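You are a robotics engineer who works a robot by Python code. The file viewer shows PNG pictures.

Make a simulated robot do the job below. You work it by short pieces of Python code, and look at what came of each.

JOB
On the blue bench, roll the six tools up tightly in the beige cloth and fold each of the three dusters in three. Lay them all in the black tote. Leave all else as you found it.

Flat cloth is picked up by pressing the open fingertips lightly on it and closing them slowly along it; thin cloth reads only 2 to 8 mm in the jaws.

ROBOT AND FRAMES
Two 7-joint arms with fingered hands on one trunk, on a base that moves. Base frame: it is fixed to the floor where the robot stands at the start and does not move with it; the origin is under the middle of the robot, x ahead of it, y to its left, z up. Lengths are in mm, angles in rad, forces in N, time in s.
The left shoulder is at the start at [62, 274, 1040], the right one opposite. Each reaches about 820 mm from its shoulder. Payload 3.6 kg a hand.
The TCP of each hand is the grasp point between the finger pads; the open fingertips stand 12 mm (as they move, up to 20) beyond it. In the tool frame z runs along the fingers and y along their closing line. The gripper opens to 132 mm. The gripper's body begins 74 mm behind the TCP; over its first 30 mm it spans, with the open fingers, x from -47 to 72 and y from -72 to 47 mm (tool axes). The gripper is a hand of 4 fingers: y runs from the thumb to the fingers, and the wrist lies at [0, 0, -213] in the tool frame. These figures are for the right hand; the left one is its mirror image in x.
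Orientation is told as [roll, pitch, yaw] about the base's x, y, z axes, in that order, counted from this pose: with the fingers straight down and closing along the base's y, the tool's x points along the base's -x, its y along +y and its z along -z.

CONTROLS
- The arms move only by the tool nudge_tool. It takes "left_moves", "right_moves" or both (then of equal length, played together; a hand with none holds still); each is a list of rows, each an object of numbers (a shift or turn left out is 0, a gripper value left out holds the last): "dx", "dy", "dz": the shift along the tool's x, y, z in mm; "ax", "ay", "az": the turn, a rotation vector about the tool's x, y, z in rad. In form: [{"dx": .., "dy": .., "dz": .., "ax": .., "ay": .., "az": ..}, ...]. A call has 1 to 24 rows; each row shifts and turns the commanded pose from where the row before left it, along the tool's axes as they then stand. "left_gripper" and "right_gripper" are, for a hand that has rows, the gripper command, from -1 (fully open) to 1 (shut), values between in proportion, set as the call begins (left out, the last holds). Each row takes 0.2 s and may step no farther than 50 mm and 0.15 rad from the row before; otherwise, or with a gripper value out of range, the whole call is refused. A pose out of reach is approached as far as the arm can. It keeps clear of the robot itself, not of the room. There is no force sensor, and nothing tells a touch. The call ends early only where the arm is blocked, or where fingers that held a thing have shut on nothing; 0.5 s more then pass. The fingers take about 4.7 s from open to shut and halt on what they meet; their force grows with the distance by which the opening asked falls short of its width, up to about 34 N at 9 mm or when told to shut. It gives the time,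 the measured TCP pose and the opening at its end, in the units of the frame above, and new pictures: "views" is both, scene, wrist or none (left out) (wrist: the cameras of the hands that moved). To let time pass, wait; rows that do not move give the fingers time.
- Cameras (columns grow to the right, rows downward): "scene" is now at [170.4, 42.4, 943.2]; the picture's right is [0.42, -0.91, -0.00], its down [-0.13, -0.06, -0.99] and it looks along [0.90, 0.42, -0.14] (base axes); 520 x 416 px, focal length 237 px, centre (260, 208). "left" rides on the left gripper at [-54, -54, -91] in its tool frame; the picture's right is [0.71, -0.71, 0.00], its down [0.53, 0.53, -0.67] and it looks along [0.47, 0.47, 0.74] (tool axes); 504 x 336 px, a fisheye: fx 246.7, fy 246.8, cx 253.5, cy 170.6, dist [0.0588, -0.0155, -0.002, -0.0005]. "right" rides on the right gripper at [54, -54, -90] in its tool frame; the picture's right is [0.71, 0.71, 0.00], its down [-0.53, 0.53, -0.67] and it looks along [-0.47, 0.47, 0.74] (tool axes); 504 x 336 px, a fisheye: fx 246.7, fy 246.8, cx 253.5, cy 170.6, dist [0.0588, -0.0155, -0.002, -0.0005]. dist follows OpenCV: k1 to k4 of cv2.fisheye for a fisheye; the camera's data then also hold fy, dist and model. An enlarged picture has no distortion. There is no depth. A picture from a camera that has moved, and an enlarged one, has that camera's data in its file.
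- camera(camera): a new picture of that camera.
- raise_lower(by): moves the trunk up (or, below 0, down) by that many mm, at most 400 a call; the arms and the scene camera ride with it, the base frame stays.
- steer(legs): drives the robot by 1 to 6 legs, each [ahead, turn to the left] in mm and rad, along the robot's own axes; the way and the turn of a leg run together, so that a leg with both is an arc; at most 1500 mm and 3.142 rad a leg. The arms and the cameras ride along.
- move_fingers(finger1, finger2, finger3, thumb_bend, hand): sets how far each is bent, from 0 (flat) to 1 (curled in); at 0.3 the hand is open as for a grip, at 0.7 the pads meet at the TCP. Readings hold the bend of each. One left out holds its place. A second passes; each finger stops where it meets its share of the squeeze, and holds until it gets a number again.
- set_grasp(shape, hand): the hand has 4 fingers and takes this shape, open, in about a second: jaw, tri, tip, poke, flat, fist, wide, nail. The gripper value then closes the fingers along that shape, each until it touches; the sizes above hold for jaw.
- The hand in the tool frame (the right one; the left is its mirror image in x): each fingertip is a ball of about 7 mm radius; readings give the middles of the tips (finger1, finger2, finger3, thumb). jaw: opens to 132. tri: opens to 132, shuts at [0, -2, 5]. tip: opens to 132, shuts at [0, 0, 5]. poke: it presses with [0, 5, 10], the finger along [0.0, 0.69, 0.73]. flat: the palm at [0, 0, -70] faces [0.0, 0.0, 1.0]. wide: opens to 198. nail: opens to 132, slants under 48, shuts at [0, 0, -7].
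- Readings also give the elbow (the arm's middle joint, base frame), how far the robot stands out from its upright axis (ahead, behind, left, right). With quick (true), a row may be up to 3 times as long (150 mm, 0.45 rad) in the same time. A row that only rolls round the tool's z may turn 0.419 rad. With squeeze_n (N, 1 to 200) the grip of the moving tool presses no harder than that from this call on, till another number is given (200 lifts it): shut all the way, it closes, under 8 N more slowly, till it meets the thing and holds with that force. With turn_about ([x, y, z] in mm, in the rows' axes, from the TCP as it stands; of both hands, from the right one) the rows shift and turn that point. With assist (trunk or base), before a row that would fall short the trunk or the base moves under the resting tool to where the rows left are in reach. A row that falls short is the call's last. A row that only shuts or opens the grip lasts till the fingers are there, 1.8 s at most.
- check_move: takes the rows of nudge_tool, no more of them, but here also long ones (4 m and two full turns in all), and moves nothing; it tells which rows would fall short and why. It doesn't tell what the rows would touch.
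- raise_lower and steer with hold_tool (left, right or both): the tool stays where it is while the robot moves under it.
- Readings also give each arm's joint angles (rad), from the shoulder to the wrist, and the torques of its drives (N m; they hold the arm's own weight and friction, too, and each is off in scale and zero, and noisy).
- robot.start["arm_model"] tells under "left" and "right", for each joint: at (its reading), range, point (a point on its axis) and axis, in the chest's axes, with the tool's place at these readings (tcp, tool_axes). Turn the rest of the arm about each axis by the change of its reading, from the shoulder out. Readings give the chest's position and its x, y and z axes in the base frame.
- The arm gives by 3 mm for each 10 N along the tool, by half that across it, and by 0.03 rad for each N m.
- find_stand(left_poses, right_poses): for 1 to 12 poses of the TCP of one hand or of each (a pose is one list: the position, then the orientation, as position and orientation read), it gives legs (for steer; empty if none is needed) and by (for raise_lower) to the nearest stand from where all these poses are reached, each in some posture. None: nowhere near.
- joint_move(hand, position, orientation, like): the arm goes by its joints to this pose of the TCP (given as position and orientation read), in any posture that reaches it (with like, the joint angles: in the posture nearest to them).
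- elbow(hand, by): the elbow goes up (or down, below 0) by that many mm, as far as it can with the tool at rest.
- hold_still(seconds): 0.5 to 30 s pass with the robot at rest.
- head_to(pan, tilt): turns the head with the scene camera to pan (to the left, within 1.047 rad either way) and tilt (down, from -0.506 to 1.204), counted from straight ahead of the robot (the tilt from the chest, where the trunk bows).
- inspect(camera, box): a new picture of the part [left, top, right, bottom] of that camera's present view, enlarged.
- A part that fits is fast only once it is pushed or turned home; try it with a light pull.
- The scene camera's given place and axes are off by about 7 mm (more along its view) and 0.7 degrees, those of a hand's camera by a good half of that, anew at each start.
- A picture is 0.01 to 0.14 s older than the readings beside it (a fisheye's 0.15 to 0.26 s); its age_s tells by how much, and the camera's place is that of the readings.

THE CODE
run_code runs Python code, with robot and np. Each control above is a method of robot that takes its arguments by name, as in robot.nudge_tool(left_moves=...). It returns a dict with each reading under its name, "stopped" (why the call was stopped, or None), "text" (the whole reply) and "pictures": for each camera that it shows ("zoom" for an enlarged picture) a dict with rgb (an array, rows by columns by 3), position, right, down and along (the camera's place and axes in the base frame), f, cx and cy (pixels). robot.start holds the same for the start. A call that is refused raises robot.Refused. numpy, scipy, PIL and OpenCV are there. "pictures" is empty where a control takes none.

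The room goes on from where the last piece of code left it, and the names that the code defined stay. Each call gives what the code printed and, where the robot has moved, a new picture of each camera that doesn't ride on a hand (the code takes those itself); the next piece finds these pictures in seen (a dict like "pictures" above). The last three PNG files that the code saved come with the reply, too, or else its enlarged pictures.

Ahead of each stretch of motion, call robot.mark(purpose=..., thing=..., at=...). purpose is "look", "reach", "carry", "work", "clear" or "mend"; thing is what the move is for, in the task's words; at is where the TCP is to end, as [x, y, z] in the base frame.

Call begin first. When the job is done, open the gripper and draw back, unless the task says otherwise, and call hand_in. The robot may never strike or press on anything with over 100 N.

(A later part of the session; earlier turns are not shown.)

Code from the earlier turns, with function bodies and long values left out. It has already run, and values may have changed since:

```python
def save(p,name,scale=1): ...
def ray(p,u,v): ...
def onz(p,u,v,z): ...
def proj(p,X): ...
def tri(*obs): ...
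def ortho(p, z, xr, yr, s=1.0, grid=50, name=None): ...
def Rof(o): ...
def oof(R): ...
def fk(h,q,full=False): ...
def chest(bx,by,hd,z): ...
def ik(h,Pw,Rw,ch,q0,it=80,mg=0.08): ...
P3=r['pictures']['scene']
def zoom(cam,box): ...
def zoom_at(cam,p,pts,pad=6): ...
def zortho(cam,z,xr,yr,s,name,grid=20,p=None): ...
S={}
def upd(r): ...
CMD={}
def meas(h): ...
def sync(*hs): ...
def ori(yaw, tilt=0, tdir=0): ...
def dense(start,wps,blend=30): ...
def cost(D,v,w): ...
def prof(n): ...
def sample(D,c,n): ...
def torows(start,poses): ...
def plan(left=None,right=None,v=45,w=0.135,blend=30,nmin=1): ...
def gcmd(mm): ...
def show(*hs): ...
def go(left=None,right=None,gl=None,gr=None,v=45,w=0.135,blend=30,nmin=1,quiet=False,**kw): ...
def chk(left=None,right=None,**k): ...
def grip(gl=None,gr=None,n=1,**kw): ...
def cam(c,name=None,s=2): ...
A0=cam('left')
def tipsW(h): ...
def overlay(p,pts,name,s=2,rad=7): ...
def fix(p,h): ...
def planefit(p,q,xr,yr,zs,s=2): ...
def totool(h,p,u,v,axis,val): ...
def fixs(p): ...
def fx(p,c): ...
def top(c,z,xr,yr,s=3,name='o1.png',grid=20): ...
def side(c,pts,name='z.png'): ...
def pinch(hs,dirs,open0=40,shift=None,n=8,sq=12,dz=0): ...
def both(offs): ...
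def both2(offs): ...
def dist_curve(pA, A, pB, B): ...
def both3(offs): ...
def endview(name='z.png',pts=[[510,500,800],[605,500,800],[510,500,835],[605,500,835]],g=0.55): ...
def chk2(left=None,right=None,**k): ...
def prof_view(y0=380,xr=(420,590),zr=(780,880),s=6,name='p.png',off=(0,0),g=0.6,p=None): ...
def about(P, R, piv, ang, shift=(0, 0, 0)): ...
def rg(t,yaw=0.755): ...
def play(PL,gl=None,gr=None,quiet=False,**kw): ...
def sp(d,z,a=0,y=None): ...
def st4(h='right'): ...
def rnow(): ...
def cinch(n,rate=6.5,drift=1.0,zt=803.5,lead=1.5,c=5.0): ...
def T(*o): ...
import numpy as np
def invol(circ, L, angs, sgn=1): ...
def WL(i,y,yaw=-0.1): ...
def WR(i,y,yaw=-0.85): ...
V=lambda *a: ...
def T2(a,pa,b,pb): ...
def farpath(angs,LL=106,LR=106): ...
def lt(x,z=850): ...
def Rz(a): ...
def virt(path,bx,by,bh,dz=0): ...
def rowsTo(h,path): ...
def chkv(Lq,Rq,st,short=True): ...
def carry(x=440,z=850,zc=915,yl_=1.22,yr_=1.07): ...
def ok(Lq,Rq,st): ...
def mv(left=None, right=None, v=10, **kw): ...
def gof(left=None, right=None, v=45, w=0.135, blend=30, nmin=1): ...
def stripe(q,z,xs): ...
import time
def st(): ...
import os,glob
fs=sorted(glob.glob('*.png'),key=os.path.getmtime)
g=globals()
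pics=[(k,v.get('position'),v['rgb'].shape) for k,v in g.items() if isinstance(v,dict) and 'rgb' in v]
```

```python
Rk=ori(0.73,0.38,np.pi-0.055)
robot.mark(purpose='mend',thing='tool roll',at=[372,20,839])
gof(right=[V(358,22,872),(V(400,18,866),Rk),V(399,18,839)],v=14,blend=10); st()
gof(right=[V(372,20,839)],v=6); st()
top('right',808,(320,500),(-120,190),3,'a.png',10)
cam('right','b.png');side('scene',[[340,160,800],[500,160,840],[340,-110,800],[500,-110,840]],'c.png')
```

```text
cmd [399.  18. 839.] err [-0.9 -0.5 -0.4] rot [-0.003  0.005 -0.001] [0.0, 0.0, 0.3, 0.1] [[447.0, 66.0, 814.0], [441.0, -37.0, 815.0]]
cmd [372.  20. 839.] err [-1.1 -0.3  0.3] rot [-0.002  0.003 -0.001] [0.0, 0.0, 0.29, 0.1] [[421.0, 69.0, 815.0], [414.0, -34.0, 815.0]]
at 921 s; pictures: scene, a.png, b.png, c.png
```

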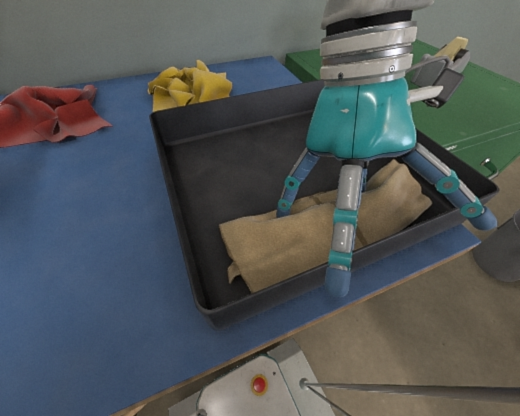

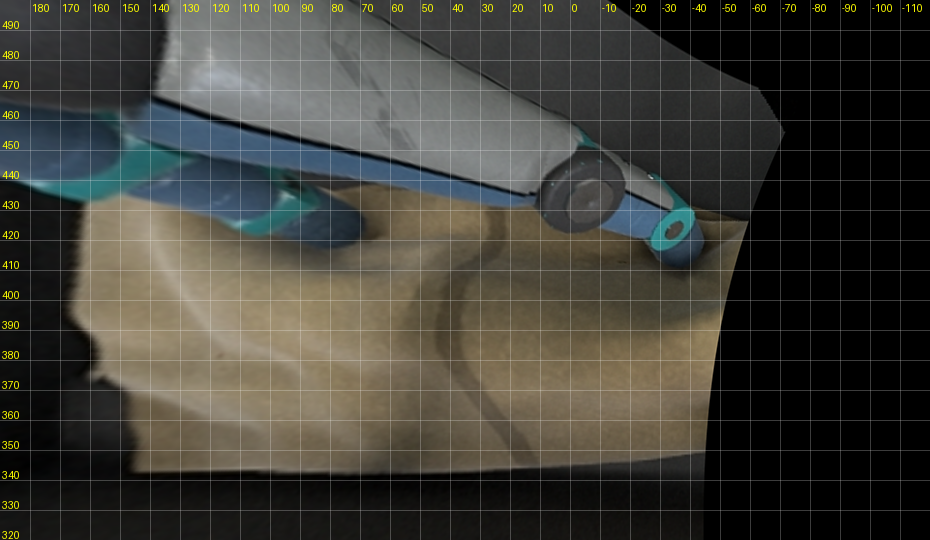

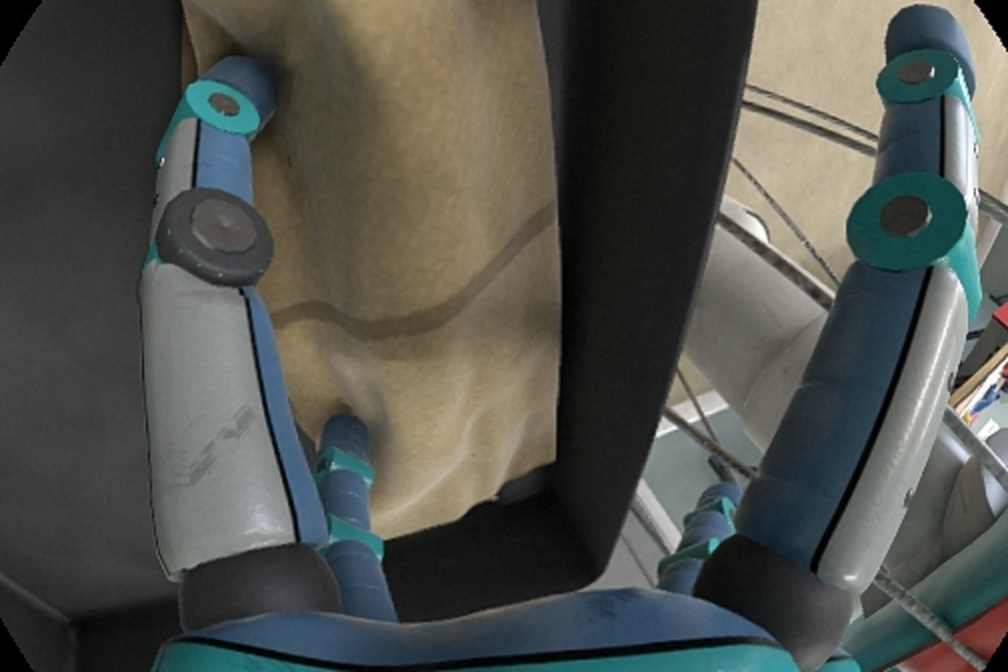

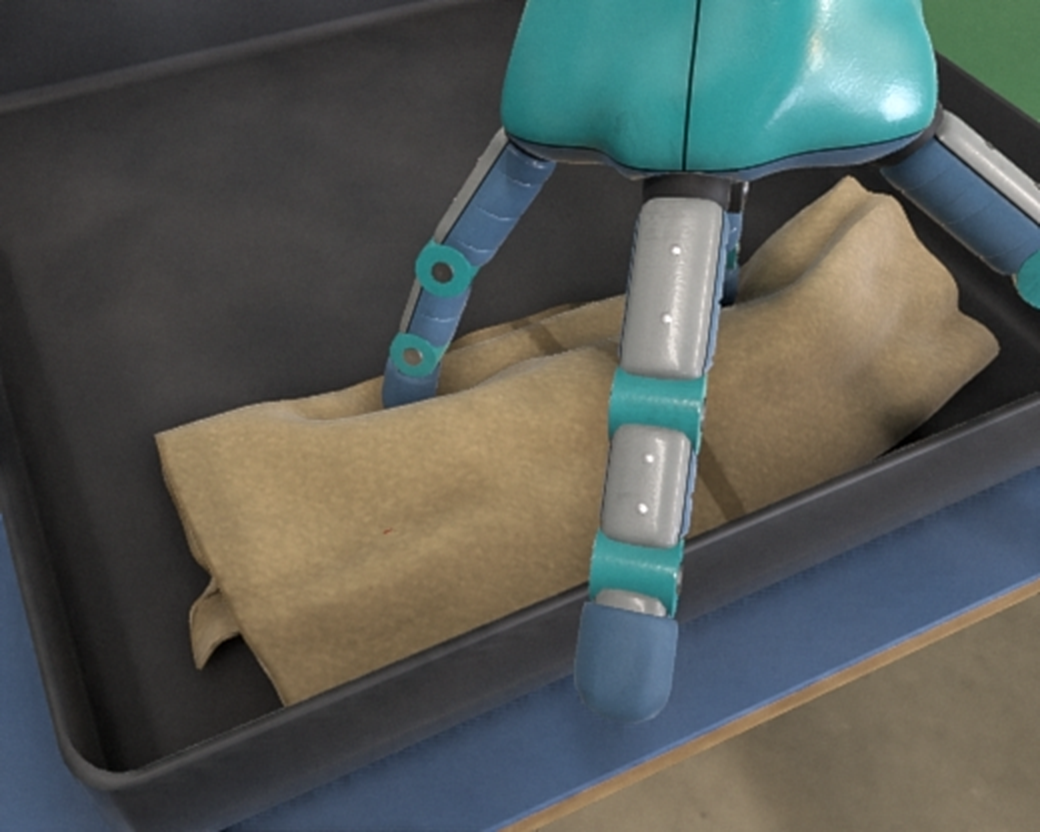

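```python
gof(right=[V(357,21,841)],v=5); st()
gof(right=[V(351,21,852),V(341,22,861)],v=5,blend=5); st()
top('right',806,(320,500),(-120,190),3,'a.png',10)
cam('right','b.png');side('scene',[[340,160,800],[500,160,840],[340,-110,800],[500,-110,840]],'c.png')
```

```text
cmd [357.  21. 841.] err [-0.6 -0.3  0.2] rot [-0.002  0.003 -0.001] [0.0, 0.0, 0.29, 0.09] [[407.0, 70.0, 816.0], [399.0, -33.0, 817.0]]
cmd [341.  22. 861.] err [-0.8 -0.5 -0.3] rot [-0.003  0.005 -0.001] [0.0, 0.0, 0.29, 0.1] [[389.0, 70.0, 836.0], [383.0, -33.0, 837.0]]
at 924 s; pictures: scene, a.png, b.png, c.png
```

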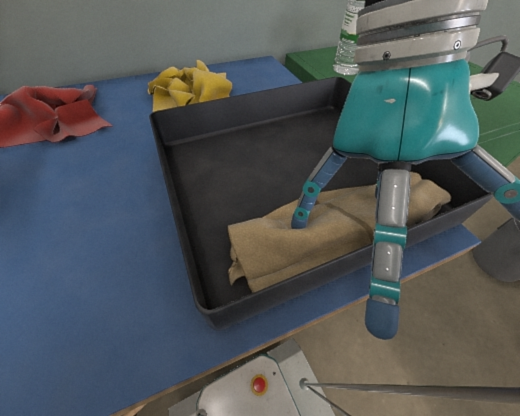

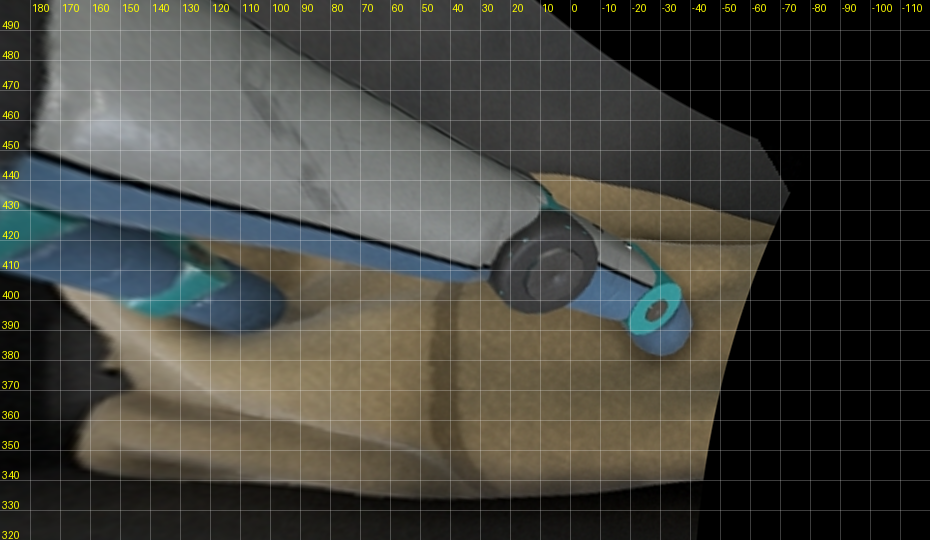

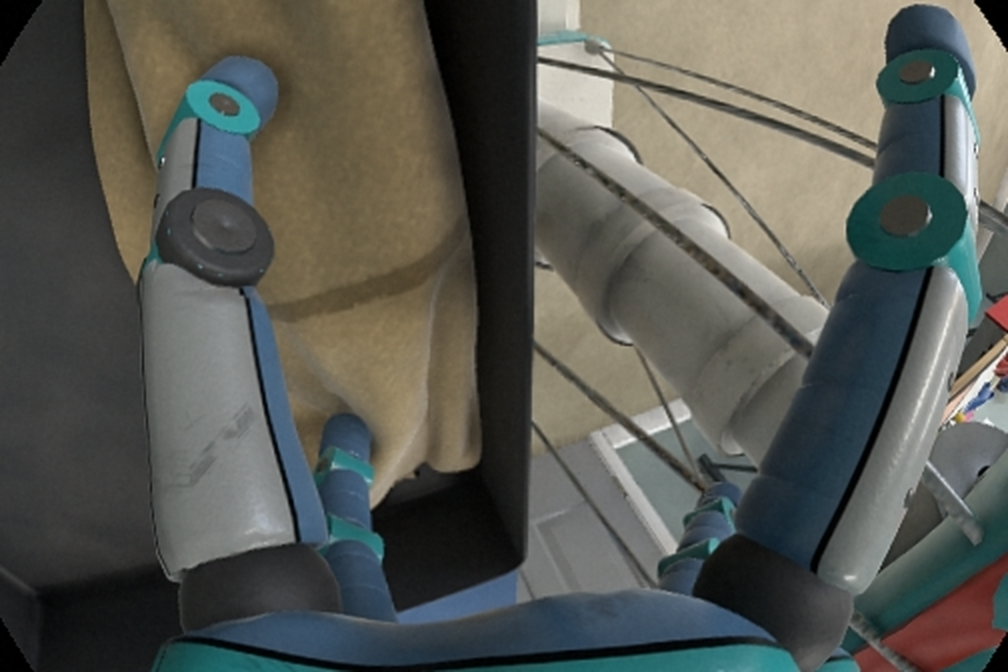

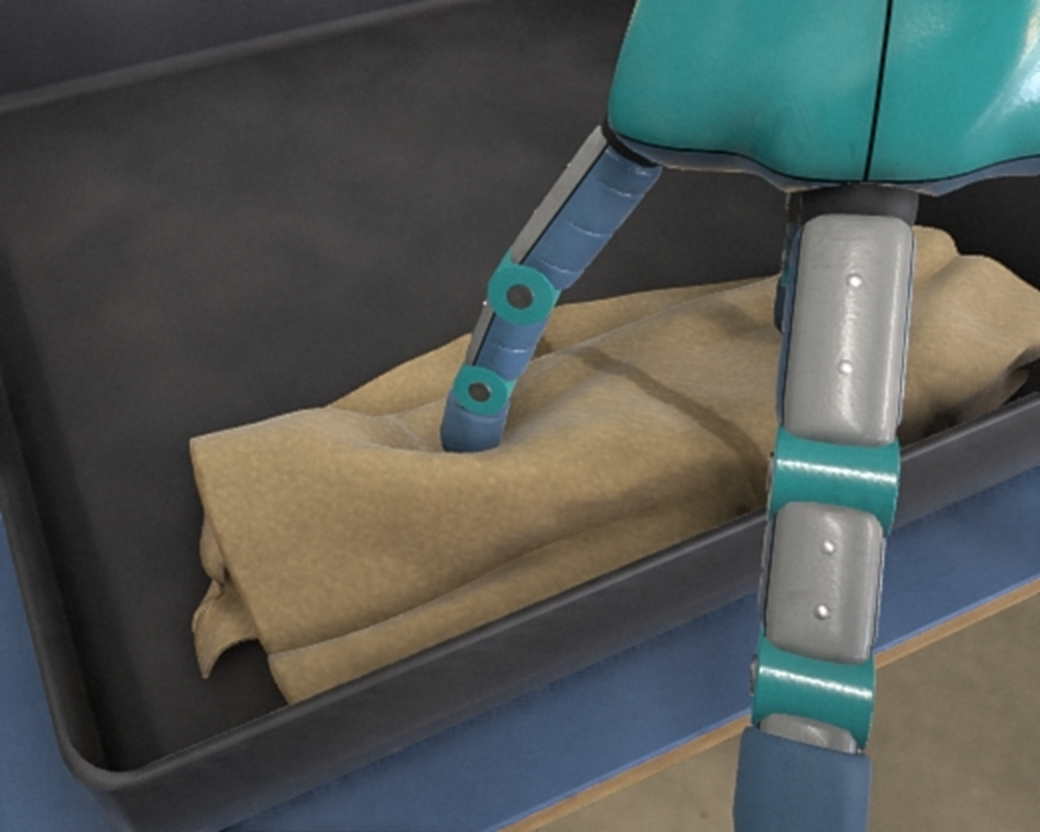

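```python
gof(right=[V(333,22,863),V(322,22,863)],v=5,blend=5); st()
Rp=ori(0.0,0.46,np.pi)
print(chk2(right=[V(325,22,890),(V(434,20,870),Rp),V(434,20,812)]))
print(chk2(right=[V(325,22,890),(V(434,20,870),Rp),V(434,20,812),(V(560,20,850),ori(0,0.1,np.pi)),V(520,20,935)]))
print(chk2(right=[V(325,22,890),(V(434,20,870),Rp),V(434,20,812),(V(560,20,850),ori(0,0.3,np.pi)),V(520,20,935)]))
top('right',806,(320,500),(-120,190),3,'a.png',10)
cam('right','b.png');side('scene',[[340,160,800],[500,160,840],[340,-110,800],[500,-110,840]],'c.png')
```

```text
cmd [322.  22. 863.] err [-1.4 -0.5 -0.5] rot [-0.002  0.007 -0.002] [0.0, 0.0, 0.29, 0.1] [[370.0, 70.0, 838.0], [363.0, -33.0, 838.0]]
every row is in reach
every row is in reach
every row is in reach
at 926 s; pictures: scene, a.png, b.png, c.png
```

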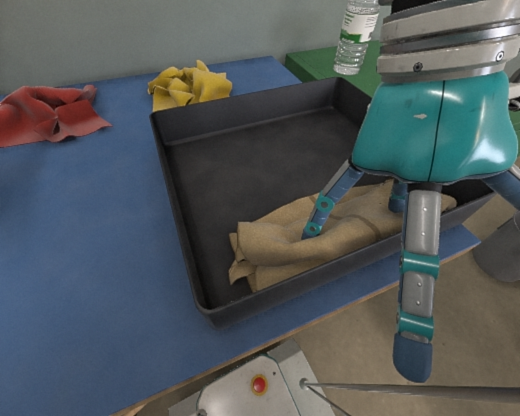

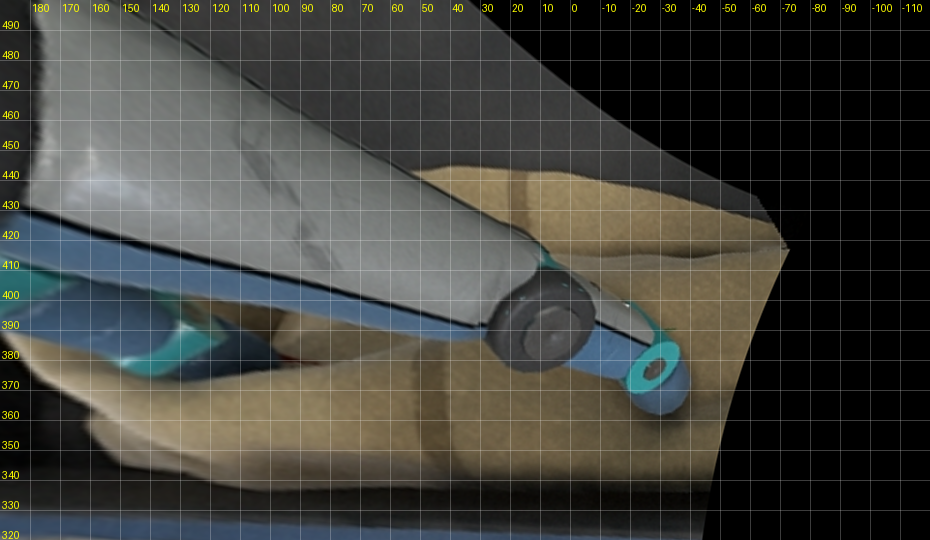

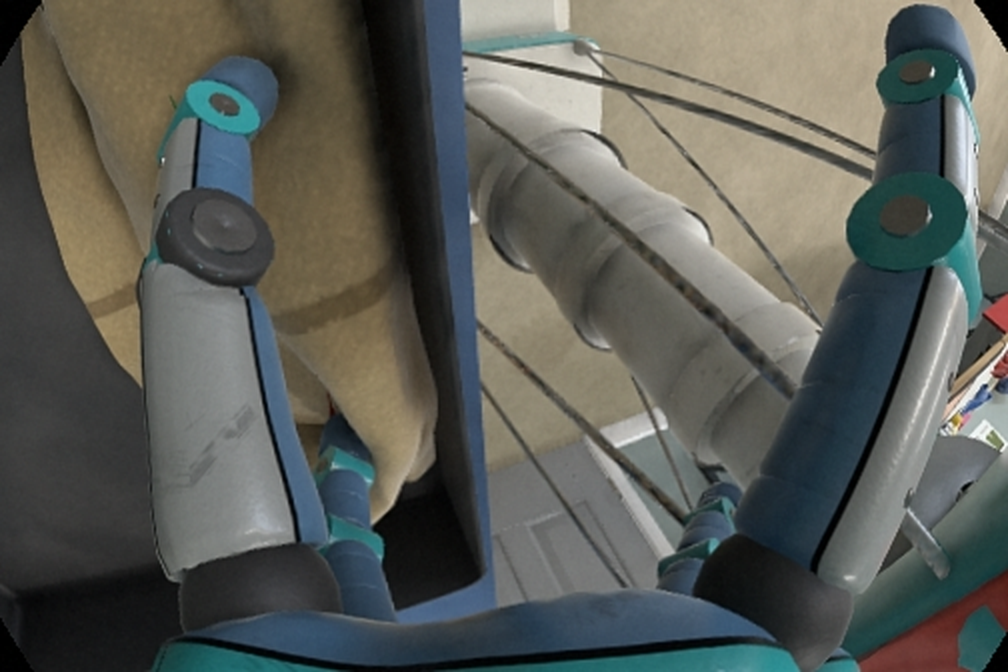

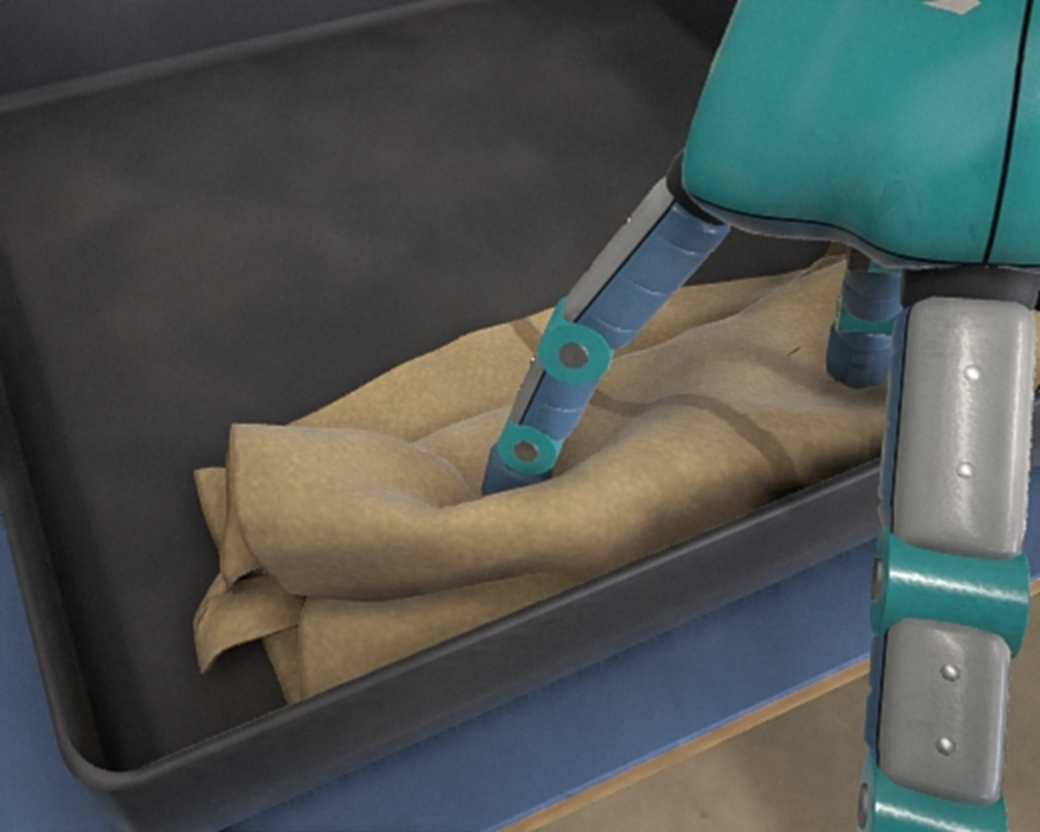

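```python
robot.mark(purpose='reach',thing='tail of the beige cloth',at=[436,20,845])
gof(right=[V(326,22,895),(V(436,20,875),Rp)],v=22,blend=20)
upd(robot.move_fingers(finger1=0,finger2=0.6,finger3=1.0,thumb_bend=0.6,hand='right'))
print(S['right_bend'],np.array(S['right_fingertips']).round(0),tipsW('right').round(0))
top('right',803,(320,500),(-120,190),3,'a.png',10)
cam('right','b.png');cam('scene','c.png')
```

```text
[0.0, 0.46, 0.65, 0.35] [[ 98.   0. -12.]
 [ -0.  43.  12.]
 [-14.  -0.   5.]
 [ -0. -39.  12.]] [[353.  19. 928.]
 [430.  62. 863.]
 [445.  19. 864.]
 [430. -20. 864.]]
at 929 s; pictures: scene, a.png, b.png, c.png
```

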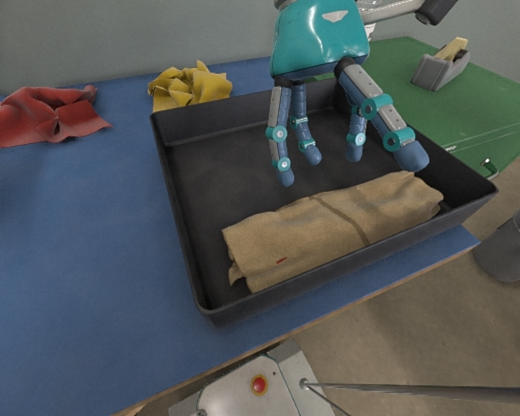

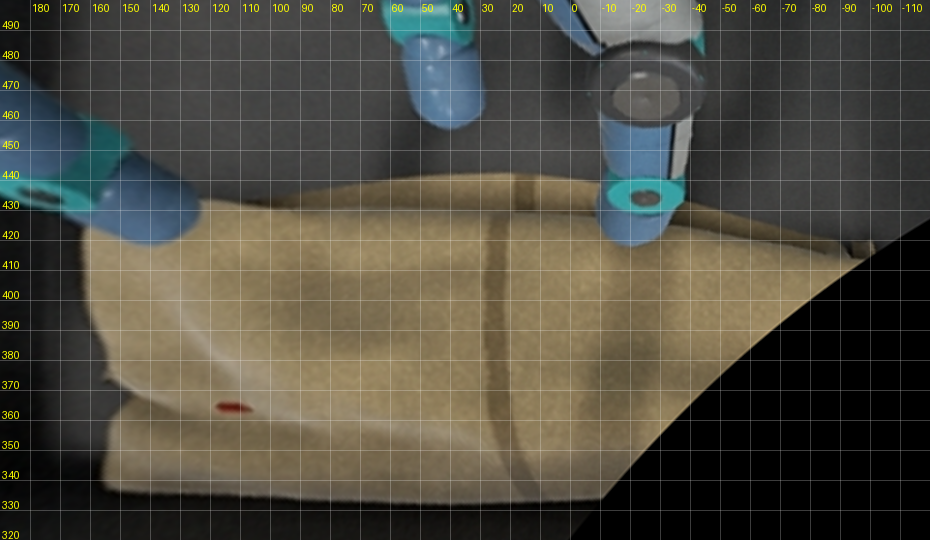

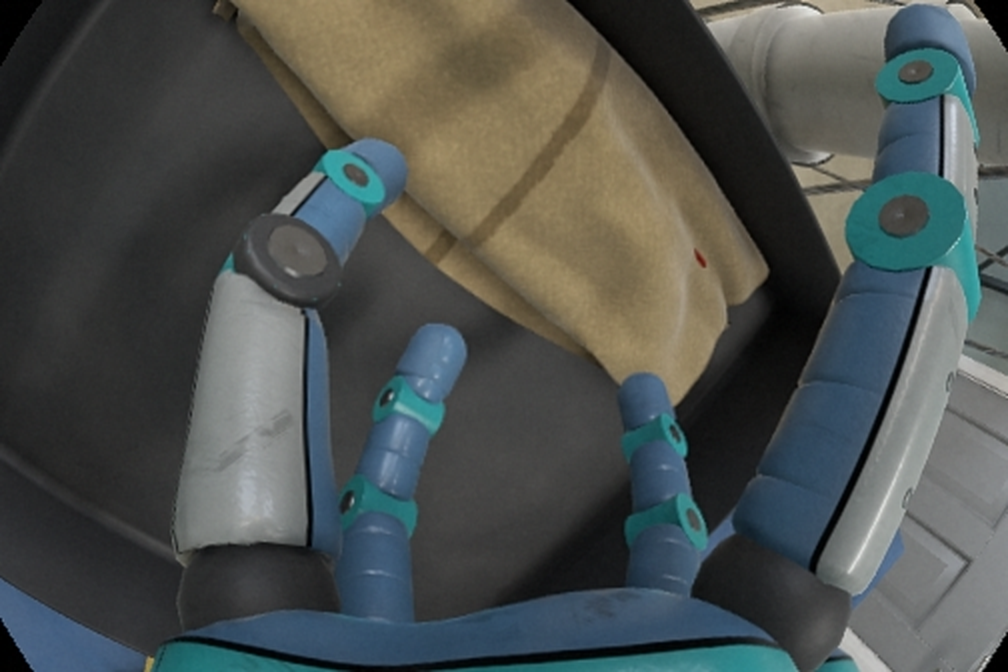

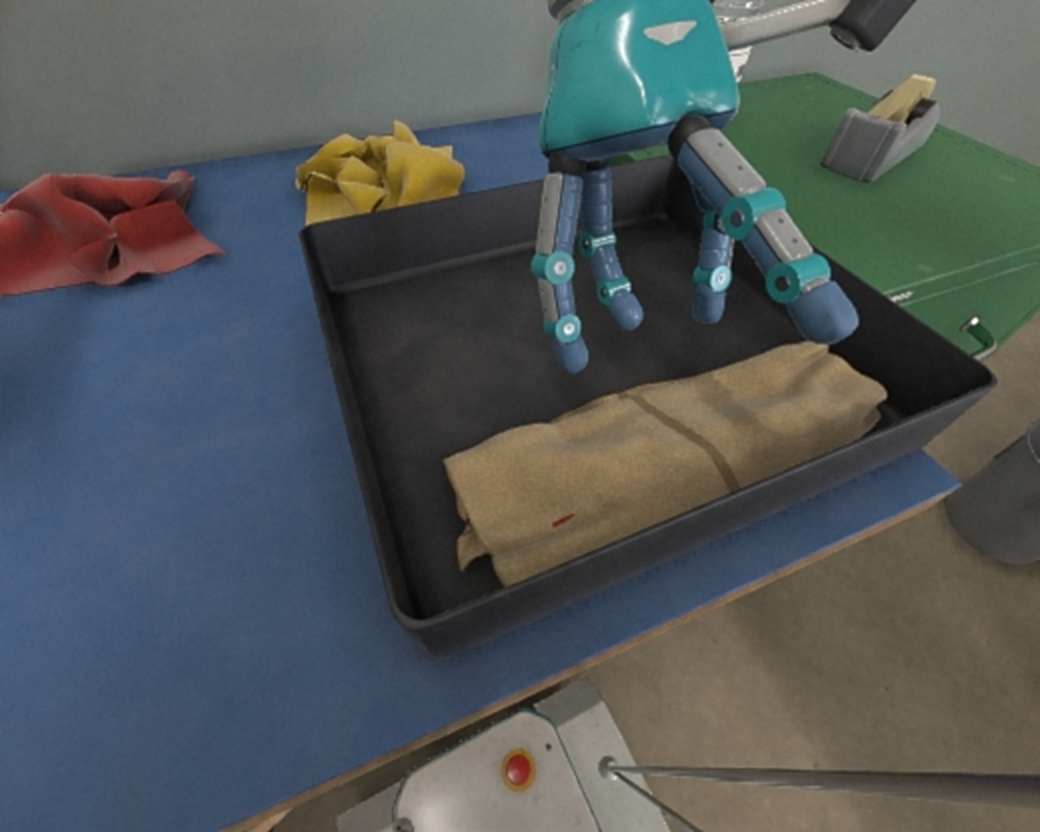

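```python
gof(right=[V(442,20,840)],v=10)
print(S['right_bend'],np.array(S['right_fingertips']).round(0),tipsW('right').round(0))
top('right',802,(380,500),(-60,100),6,'a.png',10)
cam('right','b.png');side('scene',[[400,90,800],[520,90,900],[400,-50,800],[520,-50,900]],'c.png')
```

```text
[0.0, 0.6, 0.99, 0.6] [[ 98.   0. -12.]
 [ -1.  23.   5.]
 [ 19.  -0. -37.]
 [  0. -23.   5.]] [[359.  19. 893.]
 [439.  42. 835.]
 [440.  19. 881.]
 [439.  -3. 835.]]
at 931 s; pictures: scene, a.png, b.png, c.png
```

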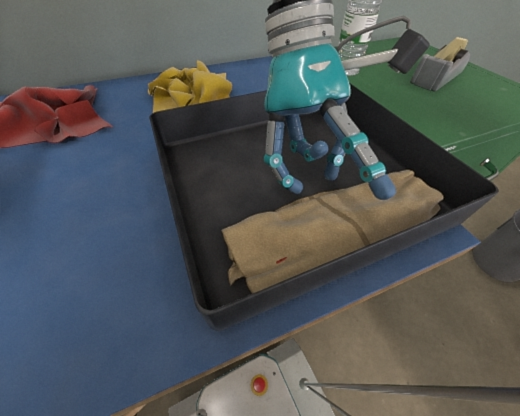

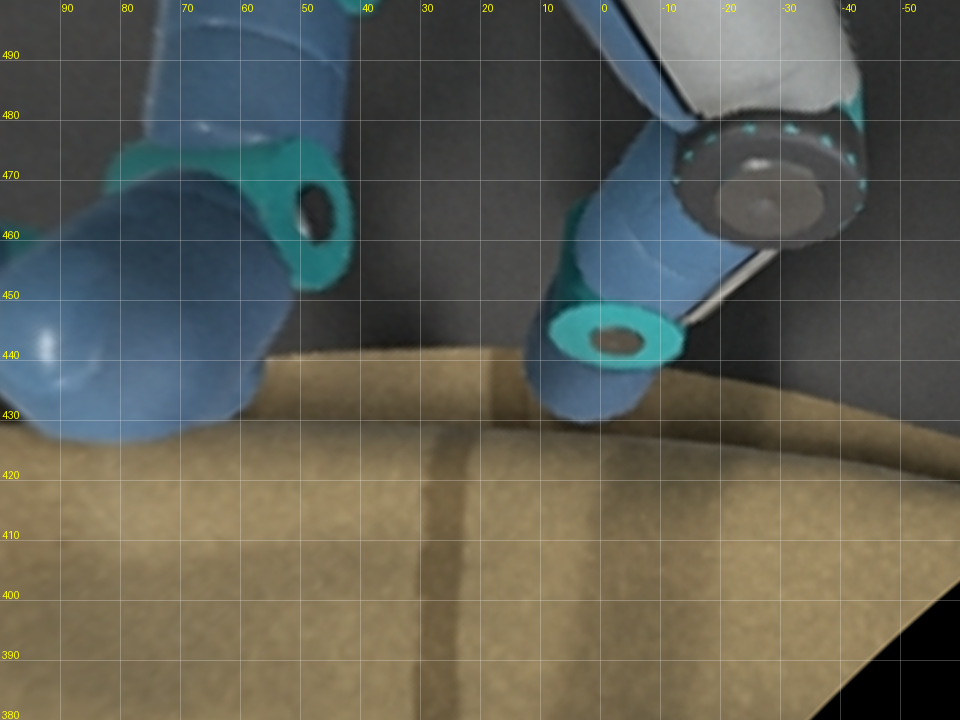

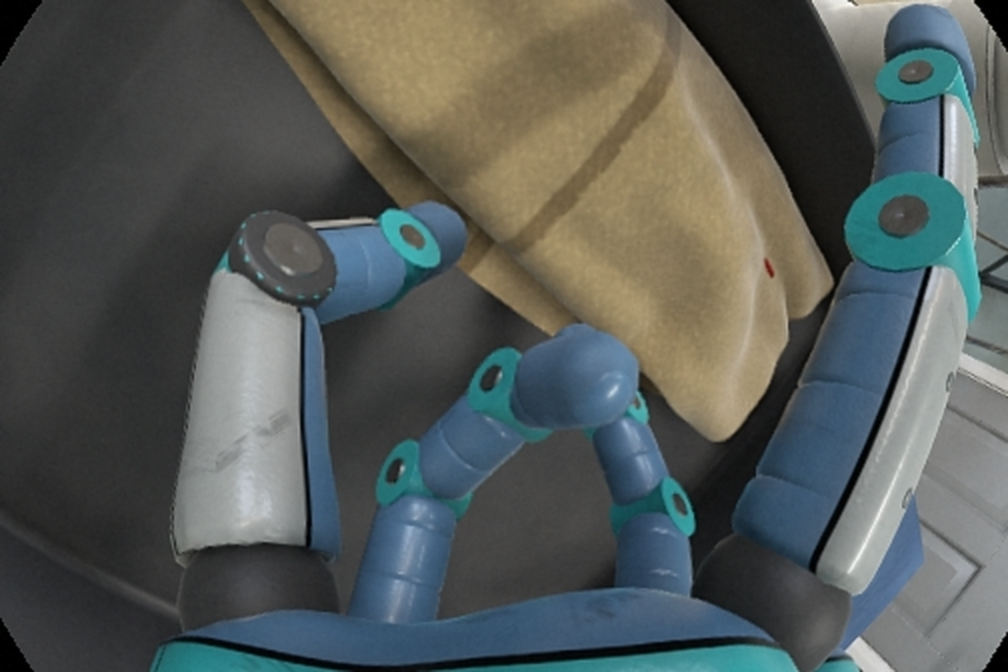

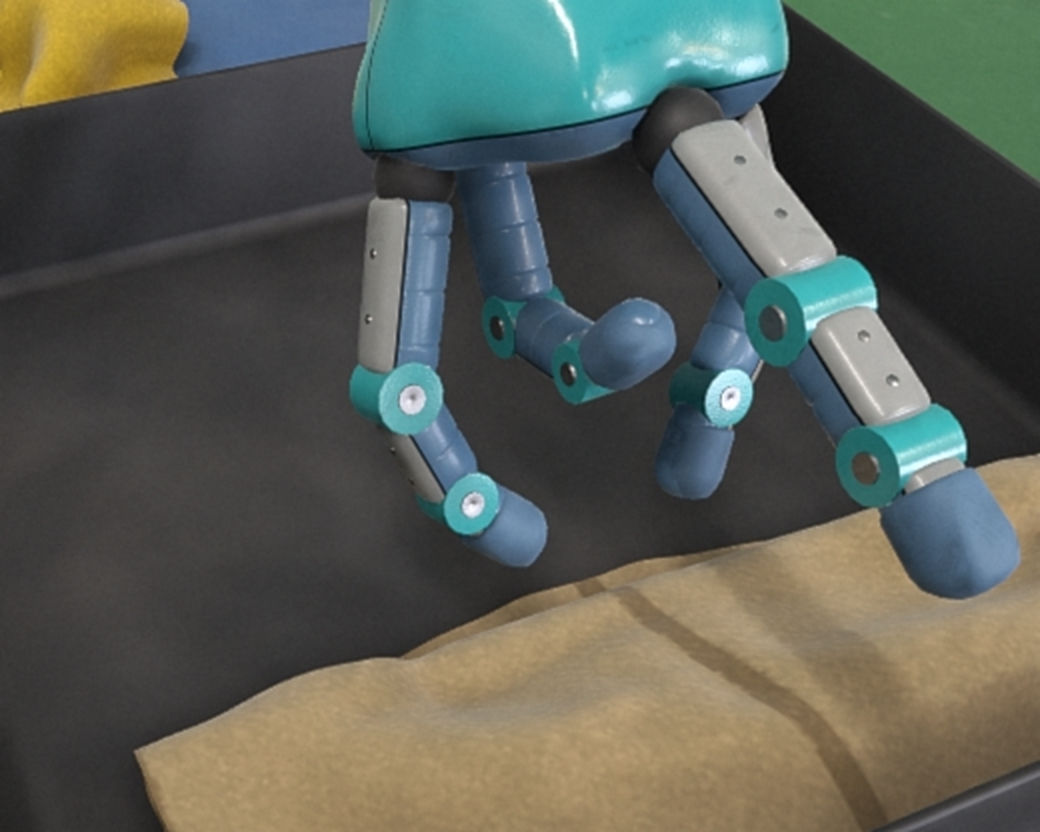

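```python
def st():
    P,R=meas('right'); print('cmd',CMD['right'][0].round(1),'err',(P-CMD['right'][0]).round(1),S['right_bend'],tipsW('right')[[1,3]].round(0).tolist())
gof(right=[V(445,21,817),V(436,21,814.5)],v=8,blend=4); st()
mv(right=V(436,21,811.5)); st()
cam('right','b.png');side('right',[[410,70,800],[460,70,820],[410,-20,800],[460,-20,820]],'a.png');side('scene',[[400,90,800],[470,90,840],[400,-50,800],[470,-50,840]],'c.png')
```

```text
cmd [436.   21.  814.5] err [-1.5 -0.1  0. ] [0.0, 0.6, 1.0, 0.6] [[433.0, 44.0, 810.0], [432.0, -2.0, 810.0]]
cmd [436.   21.  811.5] err [-1.1  0.1  1.4] [0.0, 0.6, 1.0, 0.6] [[433.0, 44.0, 808.0], [433.0, -2.0, 808.0]]
at 933 s; pictures: scene, b.png, a.png, c.png
```

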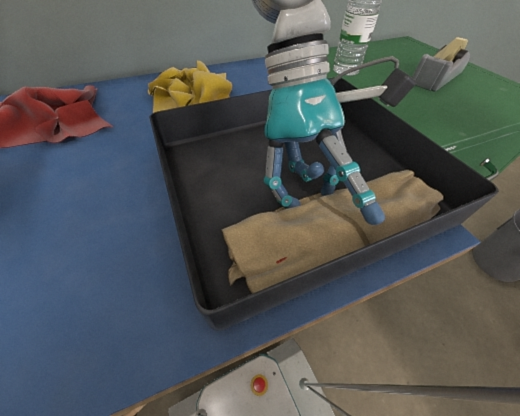

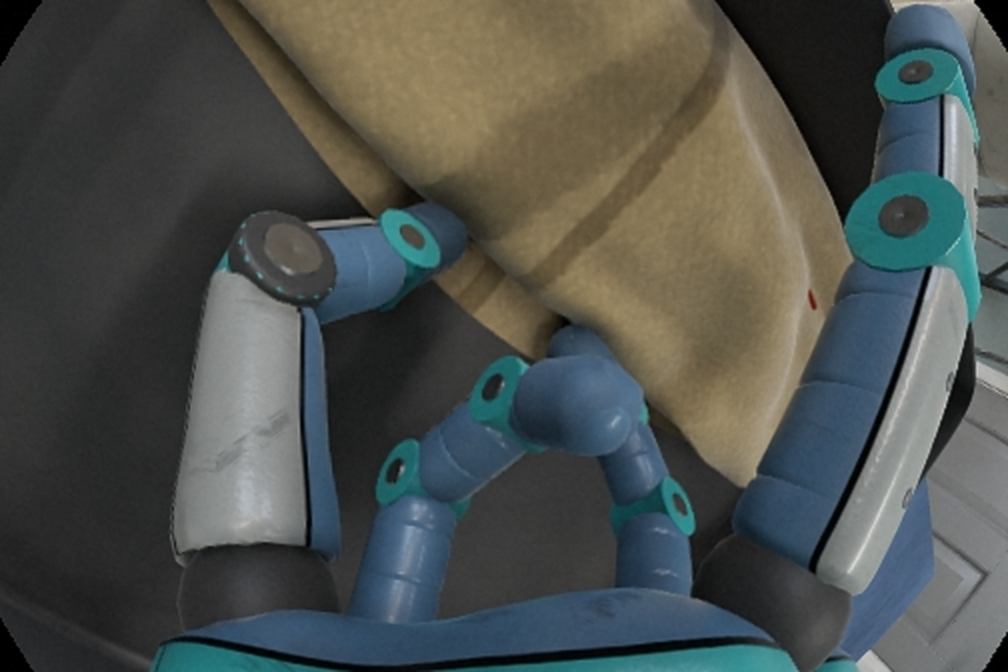

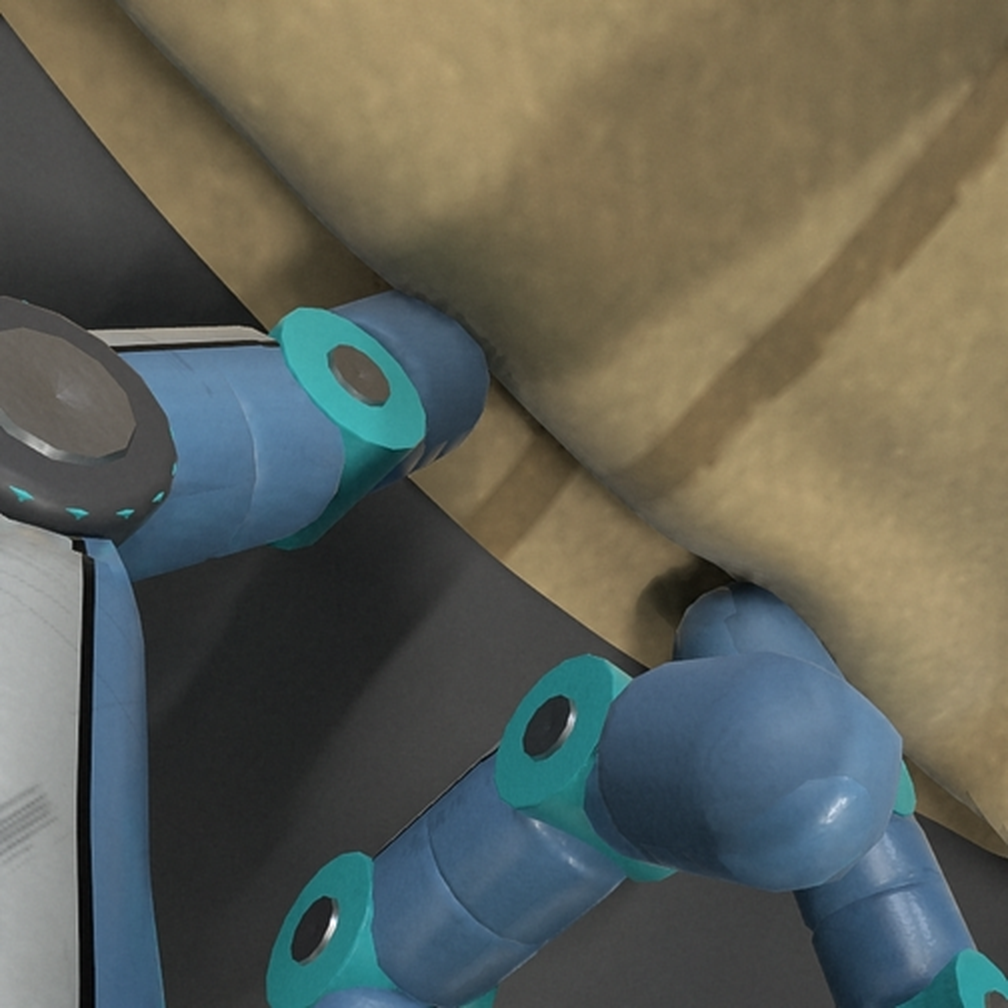

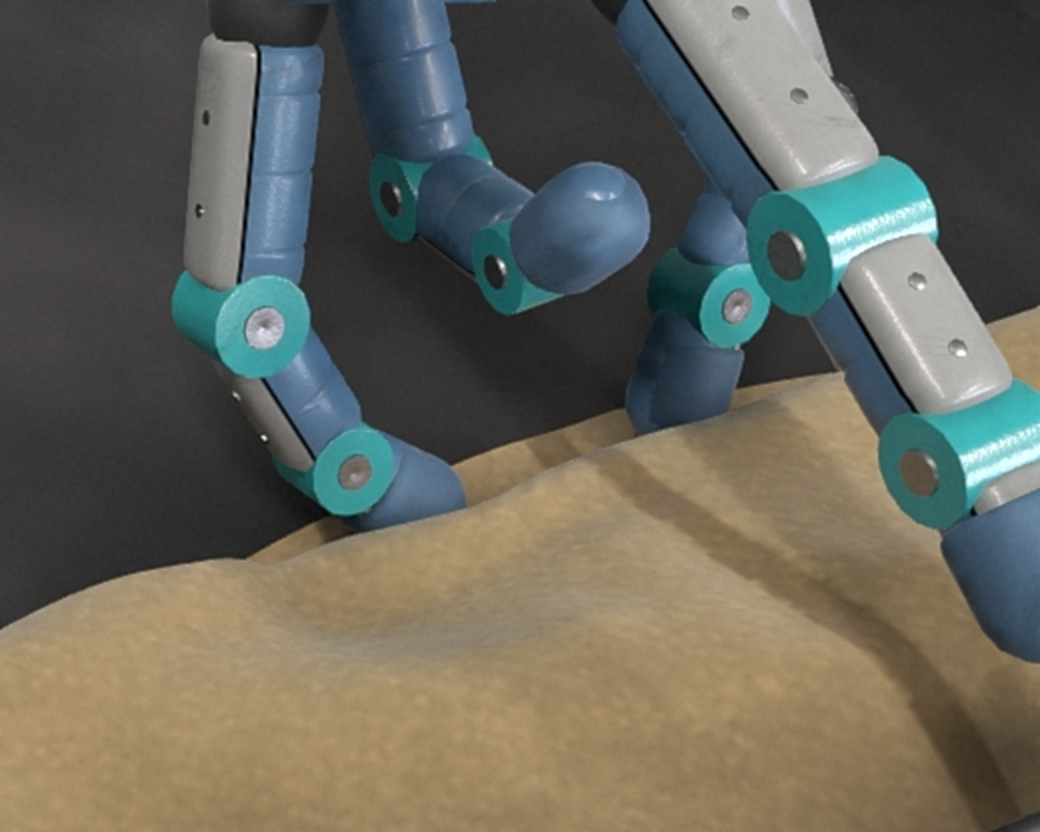

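```python
upd(robot.move_fingers(finger2=0.78,thumb_bend=0.78,hand='right')); st()
side('right',[[410,70,800],[460,70,820],[410,-20,800],[460,-20,820]],'a.png')
robot.mark(purpose='work',thing='tail of the beige cloth',at=[462,21,822])
gof(right=[V(440,21,816),V(462,21,822)],v=6,blend=3); st()
cam('right','b.png');side('scene',[[340,160,800],[500,160,840],[340,-110,800],[500,-110,840]],'c.png')
```

```text
cmd [436.   21.  811.5] err [-0.1  2.5  3.1] [0.0, 0.62, 1.0, 0.72] [[433.0, 43.0, 809.0], [434.0, 19.0, 811.0]]
cmd [462.  21. 822.] err [-1.5  0.2 -0.7] [0.0, 0.66, 1.0, 0.72] [[458.0, 34.0, 816.0], [458.0, 16.0, 818.0]]
at 935 s; pictures: scene, a.png, b.png, c.png
```

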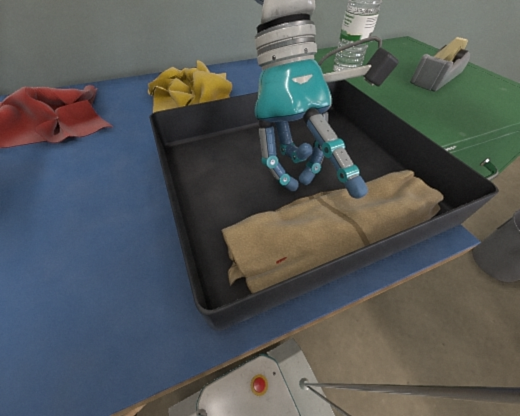

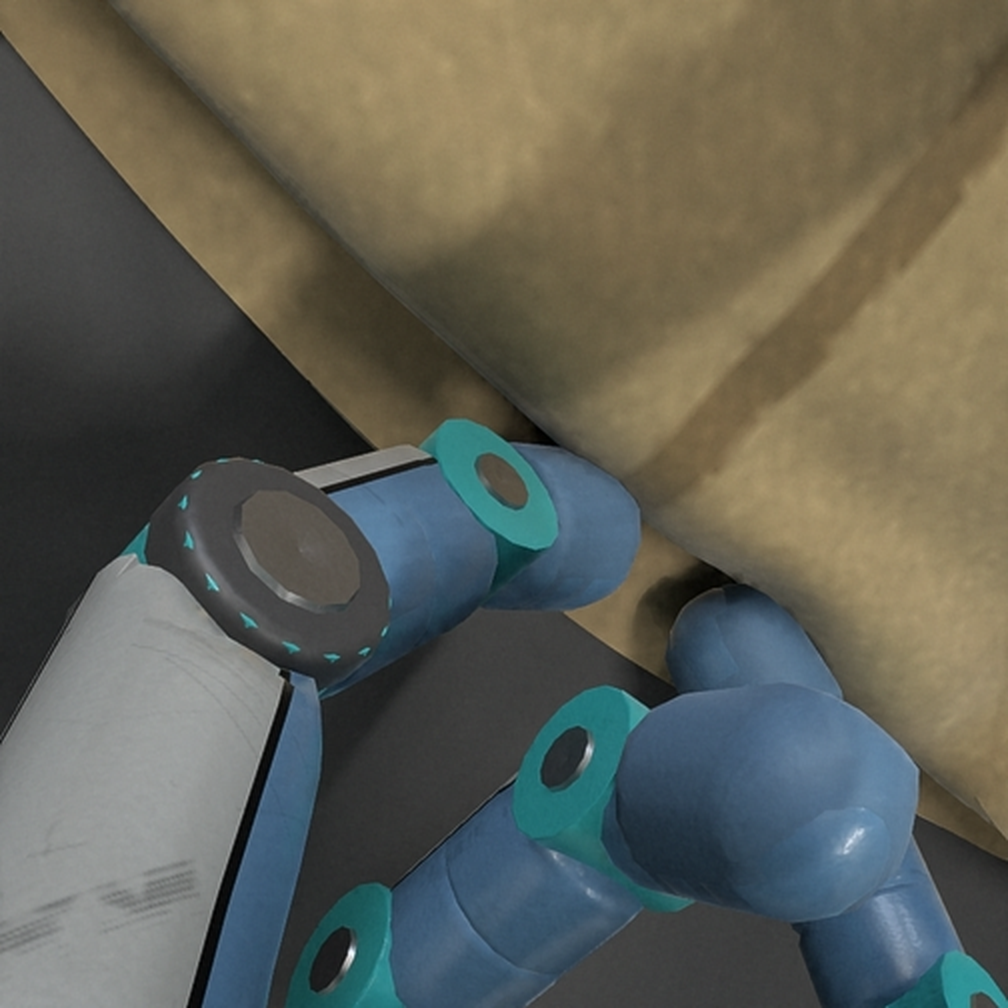

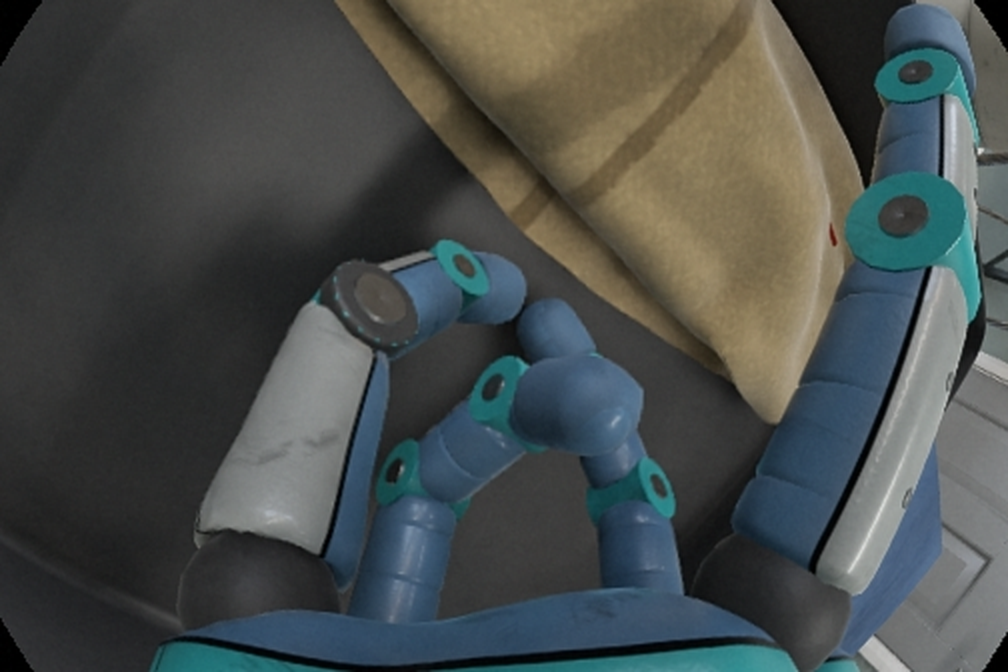

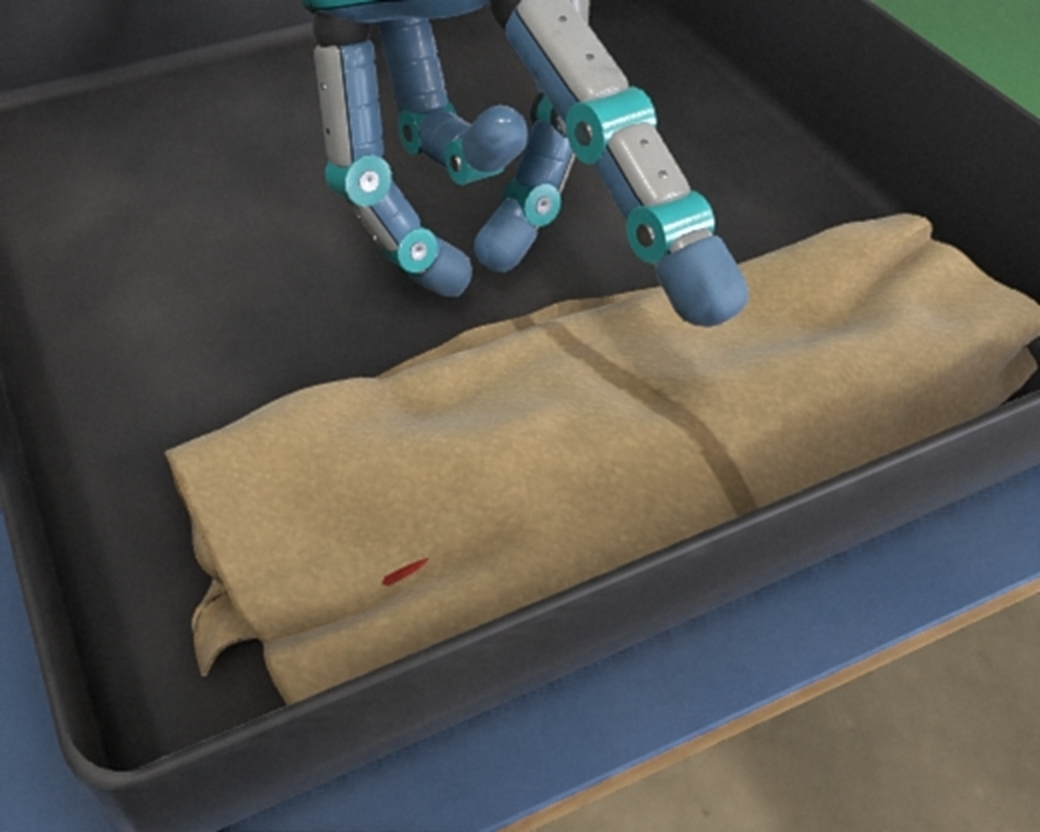

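```python
for yw in (1.57,1.35):
    Rq=ori(yw,0.35,np.pi)
    print(yw,chk2(right=[(V(455,22,835),Rq),V(440,22,815),V(420,22,815),(V(570,22,850),ori(yw,0.1,np.pi)),V(520,22,930)]))
print(S["right joints allow a turn about the tool's z of"])
```

```text
1.57 every row is in reach
1.35 every row is in reach
[3.491, -2.443]
at 935 s; pictures: scene
```

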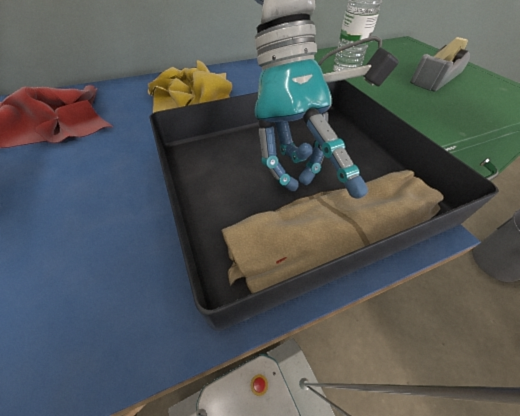

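```python
Rq=ori(1.57,0.35,np.pi)
robot.mark(purpose='reach',thing='tail of the beige cloth',at=[448,24,816])
upd(robot.move_fingers(finger2=0.65,thumb_bend=0.65,hand='right'))
gof(right=[(V(460,24,838),Rq)],v=20,w=0.14)
gof(right=[V(452,24,820),V(448,24,816)],v=8,blend=3); st()
cam('right','b.png');side('right',[[410,60,800],[470,60,820],[410,-10,800],[470,-10,820]],'a.png');side('scene',[[400,90,800],[470,90,840],[400,-50,800],[470,-50,840]],'c.png')
```

```text
cmd [448.  24. 816.] err [-1.6 -0.4 -0.4] [0.0, 0.65, 1.0, 0.66] [[430.0, 24.0, 816.0], [456.0, 24.0, 809.0]]
at 941 s; pictures: scene, b.png, a.png, c.png
```

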